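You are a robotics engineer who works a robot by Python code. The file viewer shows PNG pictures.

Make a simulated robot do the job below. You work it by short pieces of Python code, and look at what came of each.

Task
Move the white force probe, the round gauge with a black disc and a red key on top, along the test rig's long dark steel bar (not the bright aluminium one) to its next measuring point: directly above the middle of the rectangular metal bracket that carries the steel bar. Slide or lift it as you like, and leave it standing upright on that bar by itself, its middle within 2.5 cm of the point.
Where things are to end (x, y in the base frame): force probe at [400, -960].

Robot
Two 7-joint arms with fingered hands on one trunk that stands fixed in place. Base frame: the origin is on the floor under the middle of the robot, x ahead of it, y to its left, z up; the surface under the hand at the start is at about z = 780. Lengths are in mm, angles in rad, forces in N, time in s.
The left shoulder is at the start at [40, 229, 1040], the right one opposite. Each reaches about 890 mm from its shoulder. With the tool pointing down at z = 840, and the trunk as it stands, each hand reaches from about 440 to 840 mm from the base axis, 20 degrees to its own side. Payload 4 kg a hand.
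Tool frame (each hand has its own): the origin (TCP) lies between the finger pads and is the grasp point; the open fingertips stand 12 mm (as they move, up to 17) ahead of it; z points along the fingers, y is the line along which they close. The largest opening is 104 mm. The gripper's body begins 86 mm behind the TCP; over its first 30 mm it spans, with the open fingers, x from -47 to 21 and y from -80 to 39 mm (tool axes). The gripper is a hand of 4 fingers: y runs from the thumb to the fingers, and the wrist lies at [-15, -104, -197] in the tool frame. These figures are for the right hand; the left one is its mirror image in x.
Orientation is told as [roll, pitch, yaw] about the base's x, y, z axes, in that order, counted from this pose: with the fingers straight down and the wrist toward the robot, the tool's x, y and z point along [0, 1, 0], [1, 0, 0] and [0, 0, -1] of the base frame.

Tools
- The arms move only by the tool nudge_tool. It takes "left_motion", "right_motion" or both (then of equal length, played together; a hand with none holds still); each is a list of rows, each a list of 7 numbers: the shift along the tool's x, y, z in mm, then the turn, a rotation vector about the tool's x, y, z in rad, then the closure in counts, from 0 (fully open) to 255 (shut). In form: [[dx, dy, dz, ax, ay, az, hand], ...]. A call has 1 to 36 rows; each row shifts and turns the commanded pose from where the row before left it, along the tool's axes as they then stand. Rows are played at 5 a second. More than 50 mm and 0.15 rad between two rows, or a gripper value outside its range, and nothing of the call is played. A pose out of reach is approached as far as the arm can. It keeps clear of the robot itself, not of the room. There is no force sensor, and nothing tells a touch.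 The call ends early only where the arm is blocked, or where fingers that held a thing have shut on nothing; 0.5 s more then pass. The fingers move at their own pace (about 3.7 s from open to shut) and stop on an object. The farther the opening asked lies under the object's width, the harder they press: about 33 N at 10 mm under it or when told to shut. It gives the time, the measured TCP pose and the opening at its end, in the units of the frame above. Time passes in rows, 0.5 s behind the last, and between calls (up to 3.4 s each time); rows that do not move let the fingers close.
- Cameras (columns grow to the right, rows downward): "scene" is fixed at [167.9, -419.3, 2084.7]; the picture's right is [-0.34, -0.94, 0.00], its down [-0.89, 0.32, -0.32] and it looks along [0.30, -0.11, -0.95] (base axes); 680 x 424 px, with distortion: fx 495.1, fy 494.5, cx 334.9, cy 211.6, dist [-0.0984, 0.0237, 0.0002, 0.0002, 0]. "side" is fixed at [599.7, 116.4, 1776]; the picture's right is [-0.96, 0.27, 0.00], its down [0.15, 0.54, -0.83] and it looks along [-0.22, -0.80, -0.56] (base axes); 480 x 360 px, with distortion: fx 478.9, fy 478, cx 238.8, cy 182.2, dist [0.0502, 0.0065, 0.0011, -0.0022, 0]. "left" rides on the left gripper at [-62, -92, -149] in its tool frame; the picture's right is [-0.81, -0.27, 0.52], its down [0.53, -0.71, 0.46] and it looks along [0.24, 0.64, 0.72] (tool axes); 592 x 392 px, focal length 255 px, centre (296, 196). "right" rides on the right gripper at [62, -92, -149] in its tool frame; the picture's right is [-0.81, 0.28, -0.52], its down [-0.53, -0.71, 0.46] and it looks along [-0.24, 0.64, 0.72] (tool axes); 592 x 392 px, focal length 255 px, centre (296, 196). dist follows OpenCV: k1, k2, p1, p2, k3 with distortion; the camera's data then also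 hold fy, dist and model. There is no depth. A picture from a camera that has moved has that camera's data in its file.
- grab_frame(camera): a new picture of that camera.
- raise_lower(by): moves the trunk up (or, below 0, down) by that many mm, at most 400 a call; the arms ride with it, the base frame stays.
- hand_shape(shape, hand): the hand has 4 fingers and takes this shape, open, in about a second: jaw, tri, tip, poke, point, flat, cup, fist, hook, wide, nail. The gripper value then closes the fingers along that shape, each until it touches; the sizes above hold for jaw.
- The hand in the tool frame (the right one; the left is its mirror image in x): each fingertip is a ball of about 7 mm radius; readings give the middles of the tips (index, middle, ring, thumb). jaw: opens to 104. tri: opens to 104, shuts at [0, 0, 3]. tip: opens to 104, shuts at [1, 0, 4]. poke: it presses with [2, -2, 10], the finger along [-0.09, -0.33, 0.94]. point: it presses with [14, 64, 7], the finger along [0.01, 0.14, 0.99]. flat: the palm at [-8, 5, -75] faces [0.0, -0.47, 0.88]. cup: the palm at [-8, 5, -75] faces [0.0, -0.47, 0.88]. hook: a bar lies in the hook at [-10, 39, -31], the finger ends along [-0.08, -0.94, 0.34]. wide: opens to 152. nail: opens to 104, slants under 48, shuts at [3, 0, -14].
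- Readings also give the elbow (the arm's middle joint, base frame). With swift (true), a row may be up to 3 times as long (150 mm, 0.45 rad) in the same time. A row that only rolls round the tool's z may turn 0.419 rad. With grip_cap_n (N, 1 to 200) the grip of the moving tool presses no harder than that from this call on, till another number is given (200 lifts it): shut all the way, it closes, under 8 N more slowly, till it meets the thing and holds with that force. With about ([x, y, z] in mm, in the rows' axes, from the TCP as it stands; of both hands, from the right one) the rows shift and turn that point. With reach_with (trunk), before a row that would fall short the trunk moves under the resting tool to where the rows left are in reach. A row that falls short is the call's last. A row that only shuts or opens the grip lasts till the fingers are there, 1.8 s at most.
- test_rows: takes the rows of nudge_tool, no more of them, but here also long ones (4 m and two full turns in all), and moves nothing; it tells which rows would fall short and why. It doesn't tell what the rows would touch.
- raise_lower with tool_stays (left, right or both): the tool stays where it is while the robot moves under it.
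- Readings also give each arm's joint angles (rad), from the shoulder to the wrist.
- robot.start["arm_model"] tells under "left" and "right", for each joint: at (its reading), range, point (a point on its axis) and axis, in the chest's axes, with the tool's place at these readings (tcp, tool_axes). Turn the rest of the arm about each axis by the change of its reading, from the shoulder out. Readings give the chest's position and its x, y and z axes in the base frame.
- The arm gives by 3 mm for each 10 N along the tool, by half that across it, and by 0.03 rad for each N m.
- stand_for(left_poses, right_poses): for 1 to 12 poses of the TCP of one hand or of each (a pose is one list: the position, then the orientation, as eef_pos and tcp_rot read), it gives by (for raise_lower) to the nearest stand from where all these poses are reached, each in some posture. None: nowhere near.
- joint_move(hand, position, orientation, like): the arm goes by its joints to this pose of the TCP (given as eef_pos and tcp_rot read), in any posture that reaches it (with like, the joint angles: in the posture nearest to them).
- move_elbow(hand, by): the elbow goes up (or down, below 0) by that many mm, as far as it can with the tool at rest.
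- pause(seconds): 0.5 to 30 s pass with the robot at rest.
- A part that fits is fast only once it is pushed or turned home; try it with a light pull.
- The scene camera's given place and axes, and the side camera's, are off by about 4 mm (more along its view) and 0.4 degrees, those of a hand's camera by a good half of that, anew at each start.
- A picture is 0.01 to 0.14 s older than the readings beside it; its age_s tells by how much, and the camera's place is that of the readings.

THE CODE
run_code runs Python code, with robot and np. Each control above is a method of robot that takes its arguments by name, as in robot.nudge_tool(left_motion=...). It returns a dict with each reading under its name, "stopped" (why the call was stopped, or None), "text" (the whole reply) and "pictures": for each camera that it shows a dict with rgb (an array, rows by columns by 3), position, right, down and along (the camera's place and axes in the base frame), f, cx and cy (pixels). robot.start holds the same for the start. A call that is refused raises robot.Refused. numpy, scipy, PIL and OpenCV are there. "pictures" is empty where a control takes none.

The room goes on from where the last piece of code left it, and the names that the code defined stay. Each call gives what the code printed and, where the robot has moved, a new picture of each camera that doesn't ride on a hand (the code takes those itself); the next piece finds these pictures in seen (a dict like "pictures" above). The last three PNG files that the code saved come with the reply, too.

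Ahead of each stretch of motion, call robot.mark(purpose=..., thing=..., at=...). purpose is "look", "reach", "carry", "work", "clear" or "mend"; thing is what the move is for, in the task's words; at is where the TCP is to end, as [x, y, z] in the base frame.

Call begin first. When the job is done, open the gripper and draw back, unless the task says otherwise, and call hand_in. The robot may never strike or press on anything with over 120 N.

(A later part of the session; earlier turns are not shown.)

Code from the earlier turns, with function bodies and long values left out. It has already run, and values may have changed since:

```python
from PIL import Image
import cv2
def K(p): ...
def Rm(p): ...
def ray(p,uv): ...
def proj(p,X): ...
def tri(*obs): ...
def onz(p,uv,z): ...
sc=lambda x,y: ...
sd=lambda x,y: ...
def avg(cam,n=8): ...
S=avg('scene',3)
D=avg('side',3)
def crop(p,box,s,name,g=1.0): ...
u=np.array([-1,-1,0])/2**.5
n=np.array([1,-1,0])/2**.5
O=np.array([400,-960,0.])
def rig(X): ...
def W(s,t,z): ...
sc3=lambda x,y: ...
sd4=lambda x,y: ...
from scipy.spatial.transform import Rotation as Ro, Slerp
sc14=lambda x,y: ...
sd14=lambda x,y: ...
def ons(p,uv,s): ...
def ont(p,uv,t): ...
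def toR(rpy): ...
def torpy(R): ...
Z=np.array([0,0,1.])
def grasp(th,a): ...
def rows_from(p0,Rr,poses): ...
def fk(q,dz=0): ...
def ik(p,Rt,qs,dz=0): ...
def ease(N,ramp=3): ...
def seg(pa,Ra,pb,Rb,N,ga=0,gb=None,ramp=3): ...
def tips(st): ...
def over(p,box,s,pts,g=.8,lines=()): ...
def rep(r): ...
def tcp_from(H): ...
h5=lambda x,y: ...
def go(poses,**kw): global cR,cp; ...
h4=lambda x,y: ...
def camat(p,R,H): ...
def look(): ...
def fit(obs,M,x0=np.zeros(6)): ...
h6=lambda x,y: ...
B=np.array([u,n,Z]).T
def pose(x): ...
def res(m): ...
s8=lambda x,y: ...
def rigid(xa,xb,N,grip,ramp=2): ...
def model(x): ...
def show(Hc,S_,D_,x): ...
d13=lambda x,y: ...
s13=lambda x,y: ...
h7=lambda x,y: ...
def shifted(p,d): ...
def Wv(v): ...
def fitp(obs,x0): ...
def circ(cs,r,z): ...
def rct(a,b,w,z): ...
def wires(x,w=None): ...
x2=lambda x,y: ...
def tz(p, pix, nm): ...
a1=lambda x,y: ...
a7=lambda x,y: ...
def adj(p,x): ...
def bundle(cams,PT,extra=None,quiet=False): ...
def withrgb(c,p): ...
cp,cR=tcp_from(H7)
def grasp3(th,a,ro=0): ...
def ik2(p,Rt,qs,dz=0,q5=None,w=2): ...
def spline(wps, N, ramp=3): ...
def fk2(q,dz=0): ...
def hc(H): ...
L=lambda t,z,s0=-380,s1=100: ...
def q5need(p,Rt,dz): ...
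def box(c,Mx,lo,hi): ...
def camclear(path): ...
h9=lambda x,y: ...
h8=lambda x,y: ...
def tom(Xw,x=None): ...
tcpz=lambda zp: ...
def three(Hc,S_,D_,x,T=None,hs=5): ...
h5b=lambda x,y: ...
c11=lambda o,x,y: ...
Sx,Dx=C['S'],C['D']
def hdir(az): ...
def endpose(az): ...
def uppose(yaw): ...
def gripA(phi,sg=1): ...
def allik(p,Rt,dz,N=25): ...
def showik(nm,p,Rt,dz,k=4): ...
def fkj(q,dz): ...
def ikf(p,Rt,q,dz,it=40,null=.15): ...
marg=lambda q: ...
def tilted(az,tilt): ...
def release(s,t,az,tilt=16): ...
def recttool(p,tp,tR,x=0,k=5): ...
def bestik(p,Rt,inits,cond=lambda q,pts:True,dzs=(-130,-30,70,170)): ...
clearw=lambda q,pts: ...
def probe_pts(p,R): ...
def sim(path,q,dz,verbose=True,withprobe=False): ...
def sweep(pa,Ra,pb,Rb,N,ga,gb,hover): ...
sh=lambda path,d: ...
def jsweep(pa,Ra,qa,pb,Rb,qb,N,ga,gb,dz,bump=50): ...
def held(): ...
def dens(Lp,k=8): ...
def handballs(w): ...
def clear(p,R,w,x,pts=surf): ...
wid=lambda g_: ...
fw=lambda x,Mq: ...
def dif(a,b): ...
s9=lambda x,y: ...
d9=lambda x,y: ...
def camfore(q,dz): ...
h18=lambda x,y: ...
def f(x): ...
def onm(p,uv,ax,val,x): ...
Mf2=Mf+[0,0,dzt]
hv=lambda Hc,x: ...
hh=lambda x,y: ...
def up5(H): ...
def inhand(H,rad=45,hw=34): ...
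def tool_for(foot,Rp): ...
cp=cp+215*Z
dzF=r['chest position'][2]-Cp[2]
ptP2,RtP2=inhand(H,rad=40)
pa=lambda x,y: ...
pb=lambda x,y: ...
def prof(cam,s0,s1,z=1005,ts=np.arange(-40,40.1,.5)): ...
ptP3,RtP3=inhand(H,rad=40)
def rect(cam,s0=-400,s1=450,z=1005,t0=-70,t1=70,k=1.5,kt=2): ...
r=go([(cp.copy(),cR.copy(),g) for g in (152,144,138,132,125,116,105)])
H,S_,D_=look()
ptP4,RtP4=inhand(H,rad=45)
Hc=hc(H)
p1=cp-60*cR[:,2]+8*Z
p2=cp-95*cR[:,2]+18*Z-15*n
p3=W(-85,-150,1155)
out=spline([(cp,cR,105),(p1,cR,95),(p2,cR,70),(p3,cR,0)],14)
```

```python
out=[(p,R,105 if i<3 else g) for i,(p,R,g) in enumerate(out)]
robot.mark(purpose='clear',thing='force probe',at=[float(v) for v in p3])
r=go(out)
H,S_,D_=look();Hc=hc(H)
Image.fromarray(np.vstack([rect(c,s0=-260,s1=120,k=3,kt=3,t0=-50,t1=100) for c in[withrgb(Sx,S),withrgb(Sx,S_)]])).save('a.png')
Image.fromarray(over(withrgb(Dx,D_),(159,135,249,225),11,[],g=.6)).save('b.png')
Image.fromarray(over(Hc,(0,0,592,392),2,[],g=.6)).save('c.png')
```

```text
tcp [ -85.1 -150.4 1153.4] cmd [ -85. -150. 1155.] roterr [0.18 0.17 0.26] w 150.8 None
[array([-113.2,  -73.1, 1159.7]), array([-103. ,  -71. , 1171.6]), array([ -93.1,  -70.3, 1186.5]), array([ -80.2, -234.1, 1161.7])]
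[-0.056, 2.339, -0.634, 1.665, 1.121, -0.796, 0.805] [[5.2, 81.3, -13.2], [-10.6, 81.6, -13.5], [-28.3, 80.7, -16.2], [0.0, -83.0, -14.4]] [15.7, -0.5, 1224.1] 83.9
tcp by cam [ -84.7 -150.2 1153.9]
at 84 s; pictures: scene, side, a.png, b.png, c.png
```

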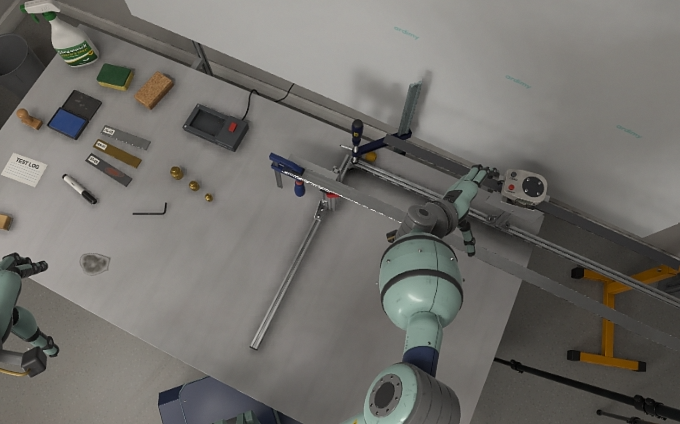

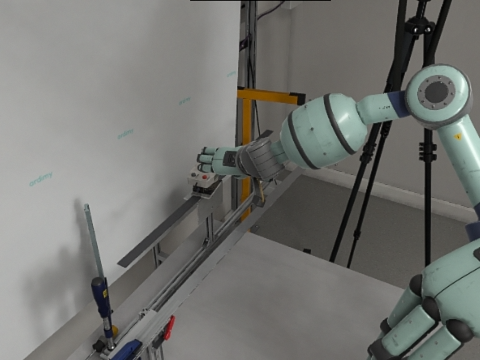

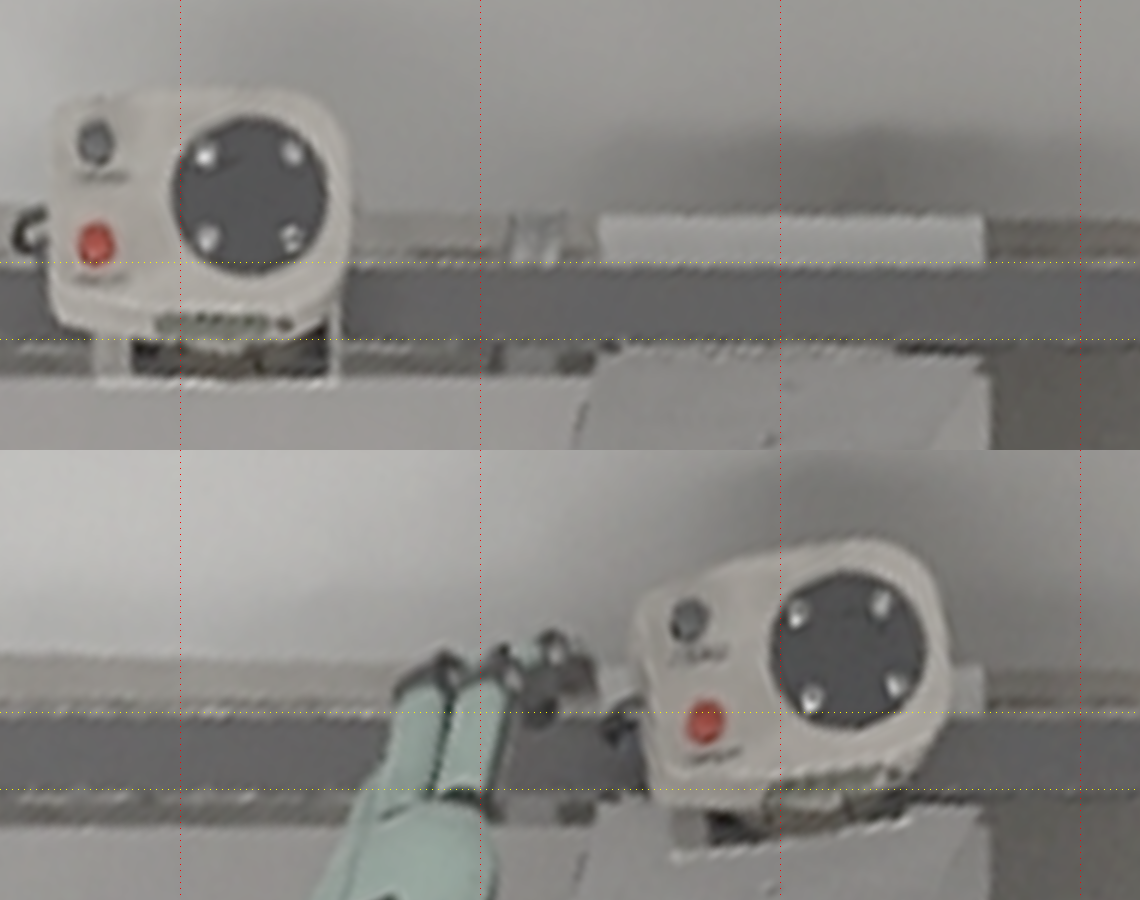

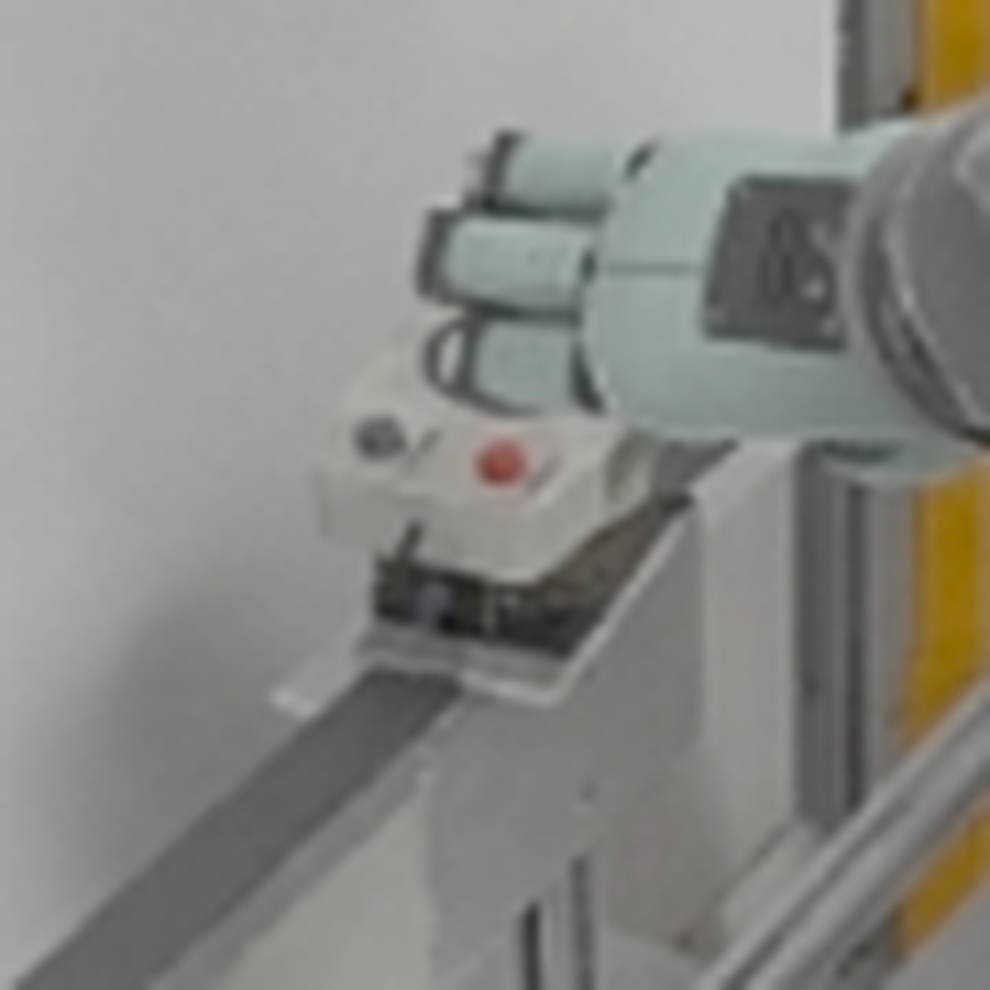

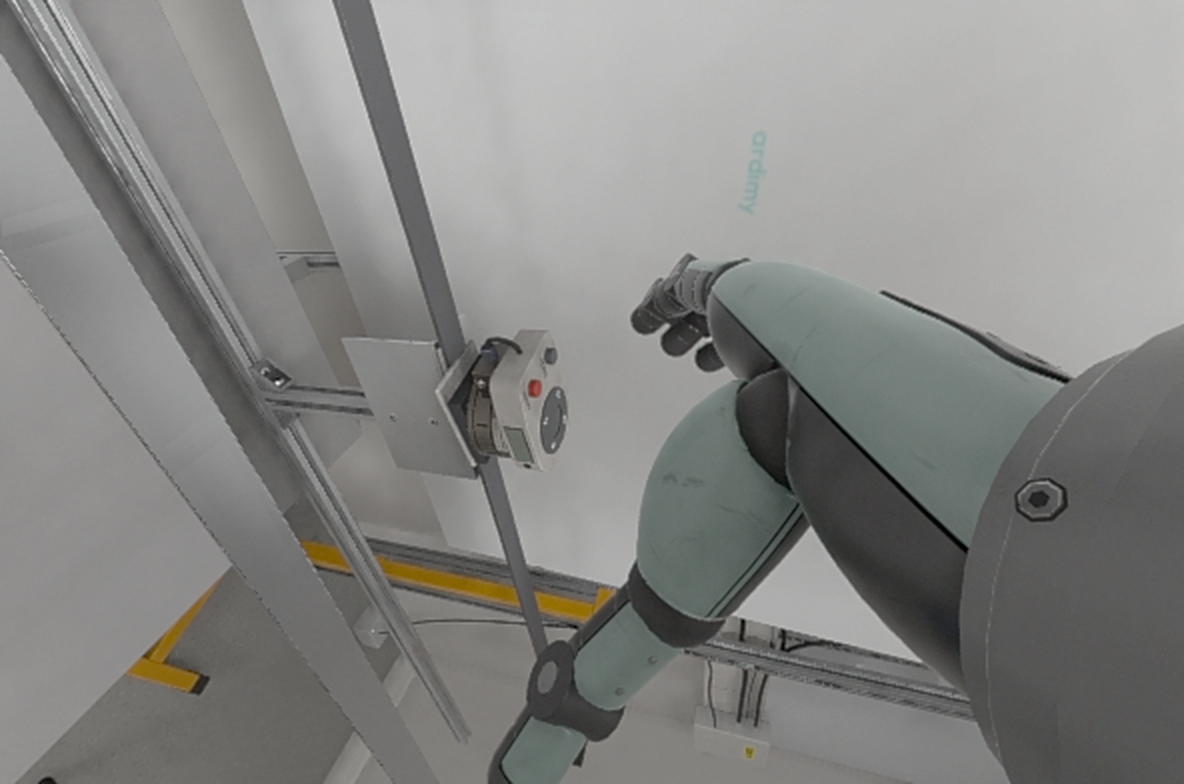

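```python
Sc=withrgb(Sx,S_);Dc=withrgb(Dx,D_)
sp=lambda x,y:proj(Sc,W(-260+x/3,100-(y-450)/3,1005))[0]
dp=lambda x,y:np.array([159+(x+.5)/11-.5,135+(y+.5)/11-.5])
hp=lambda x,y:np.array([(x+.5)/2-.5,(y+.5)/2-.5])
ob=[(Mf2[0],Sc,sp(706,722),1),(Mf2[1],Sc,sp(689,620),1),(Mf2[2],Sc,sp(798,614),1),(Mf2[3],Sc,sp(881,602),1),(Mf2[4],Sc,sp(897,684),1),(Mf2[5],Sc,sp(813,697),1),
    (Mf2[0],Dc,dp(500,460),1),(Mf2[1],Dc,dp(380,436),1),(Mf2[0],Hc,hp(537,388),1),(Mf2[1],Hc,hp(553,355),1)]
xf=fitp(ob,np.r_[0,0,1004,0,0,.16]);print('base',Wv(xf[:3]),'deg',np.degrees(xf[3:]))
H2,S2_,D2_=look()
def dd(a,b):
    A=cv2.GaussianBlur(a['rgb'].astype(float),(0,0),1);Bq=cv2.GaussianBlur(b['rgb'].astype(float),(0,0),1)
    return np.clip(np.abs(A*np.median(Bq/(A+1e-3))-Bq)*4,0,255).astype(np.uint8)
Image.fromarray(np.vstack([np.hstack([S['rgb'],S2_['rgb']]),np.hstack([dd(S2_,S),dd(S2_,S_)])])).save('a.png')
Image.fromarray(np.hstack([D['rgb'],D2_['rgb'],dd(D2_,D)])).save('b.png')
Image.fromarray(over(hc(H2),(160,140,310,260),7,[],g=.7)).save('c.png')
```

```text
foot [  -1.45   -3.94 1003.91] 
axes (cols)
 [[ 0.99 -0.17 -0.01]
 [ 0.17  0.99 -0.  ]
 [ 0.01 -0.    1.  ]] 
res [-0.04 -0.39 -0.15 -0.19 -0.13 -0.11  0.22 -0.27 -0.1   0.09 -0.28  0.19  0.01 -0.14 -0.15 -0.22 -0.02  0.13 -0.25  0.38]
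base [ 398.24 -956.19 1003.91] deg [-0.02 -0.5   9.73]
tcp by cam [ -84.7 -150.2 1153.9]
at 84 s; pictures: a.png, b.png, c.png
```

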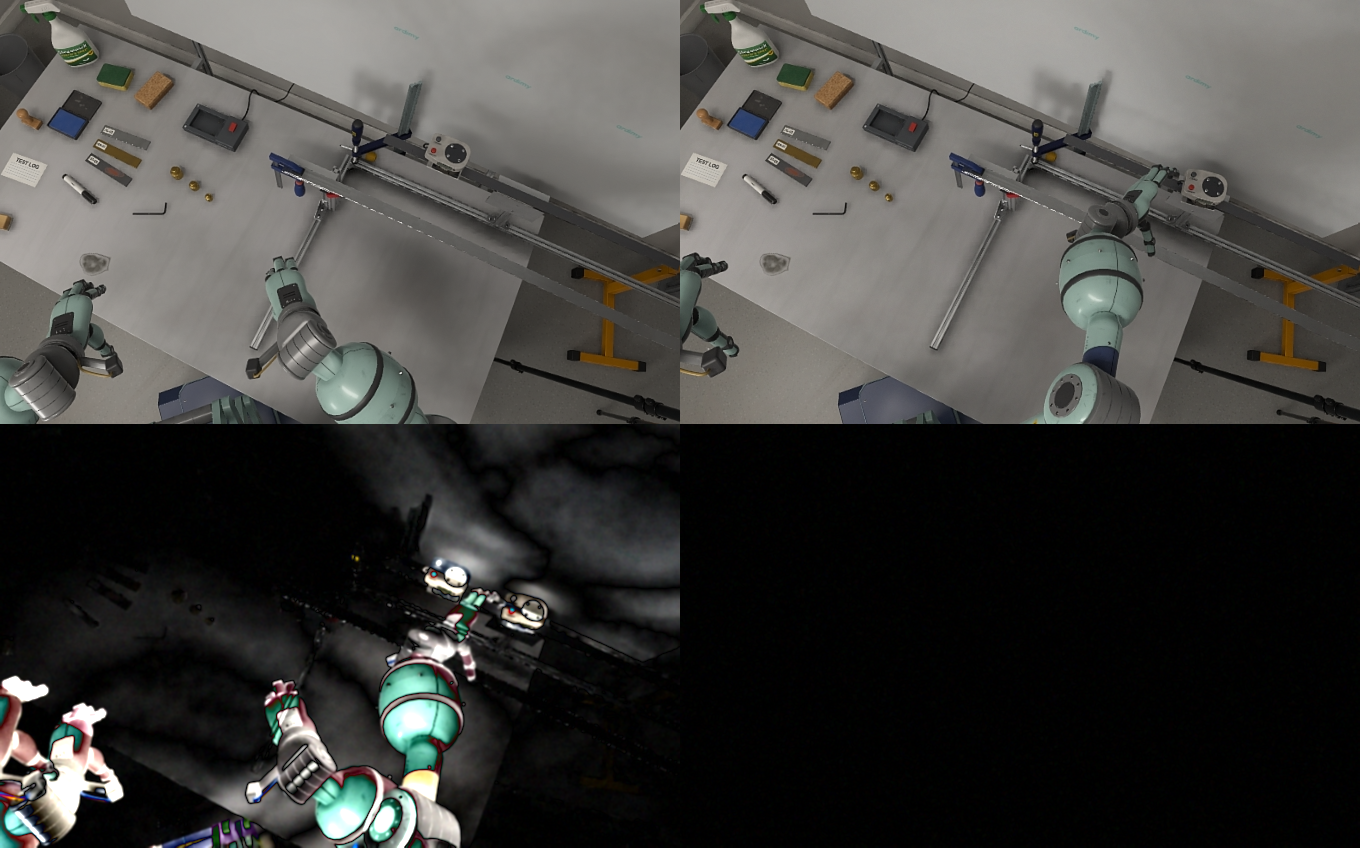

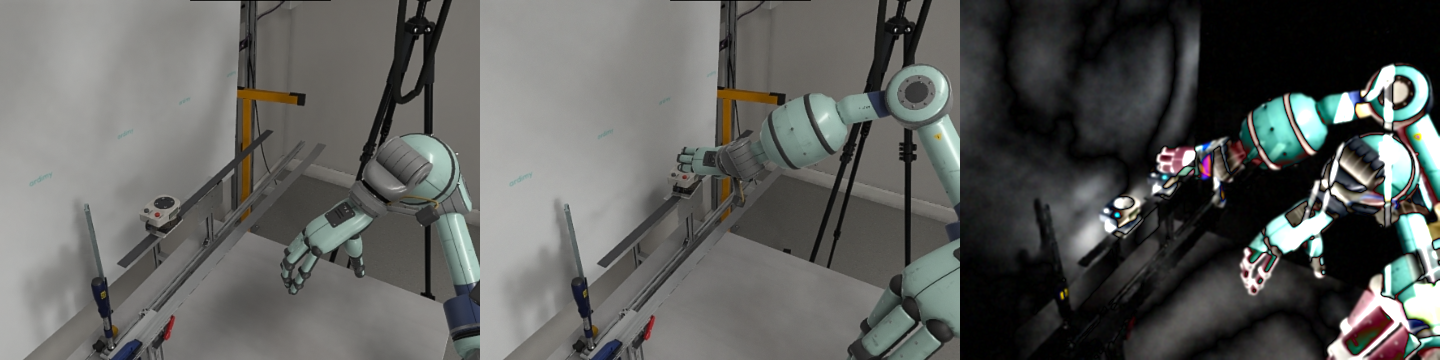

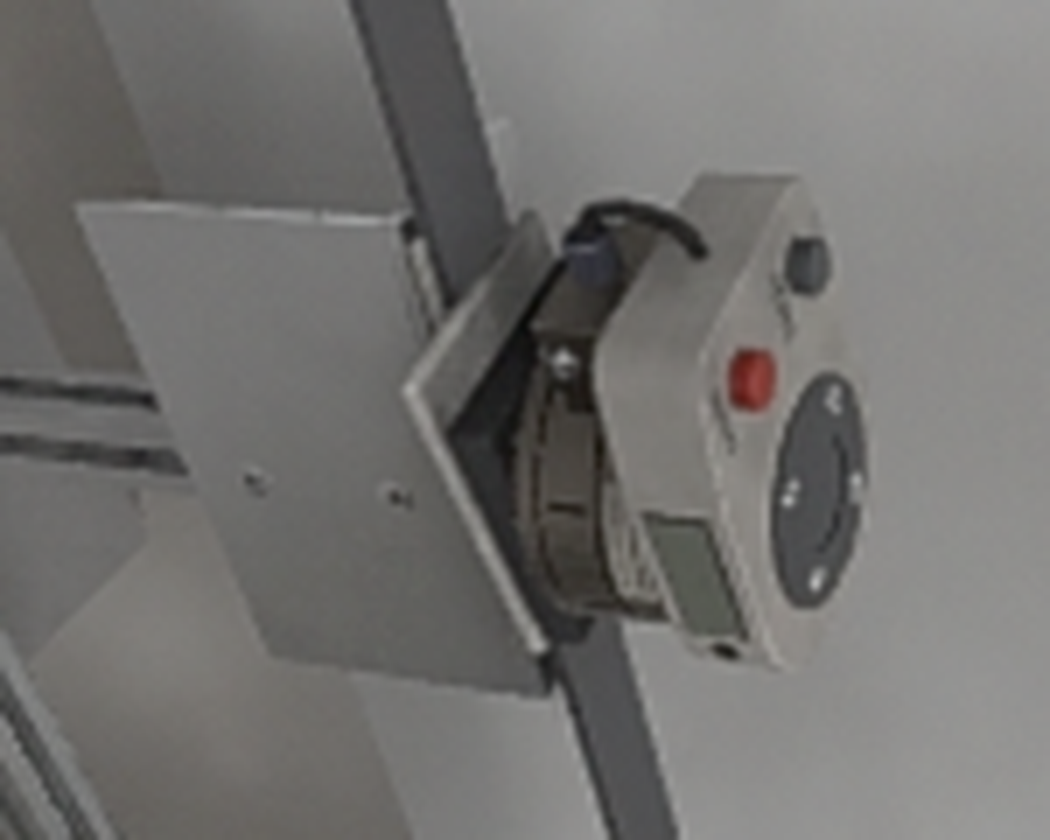

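Request:
hand_in()

```text
Handed in.
```

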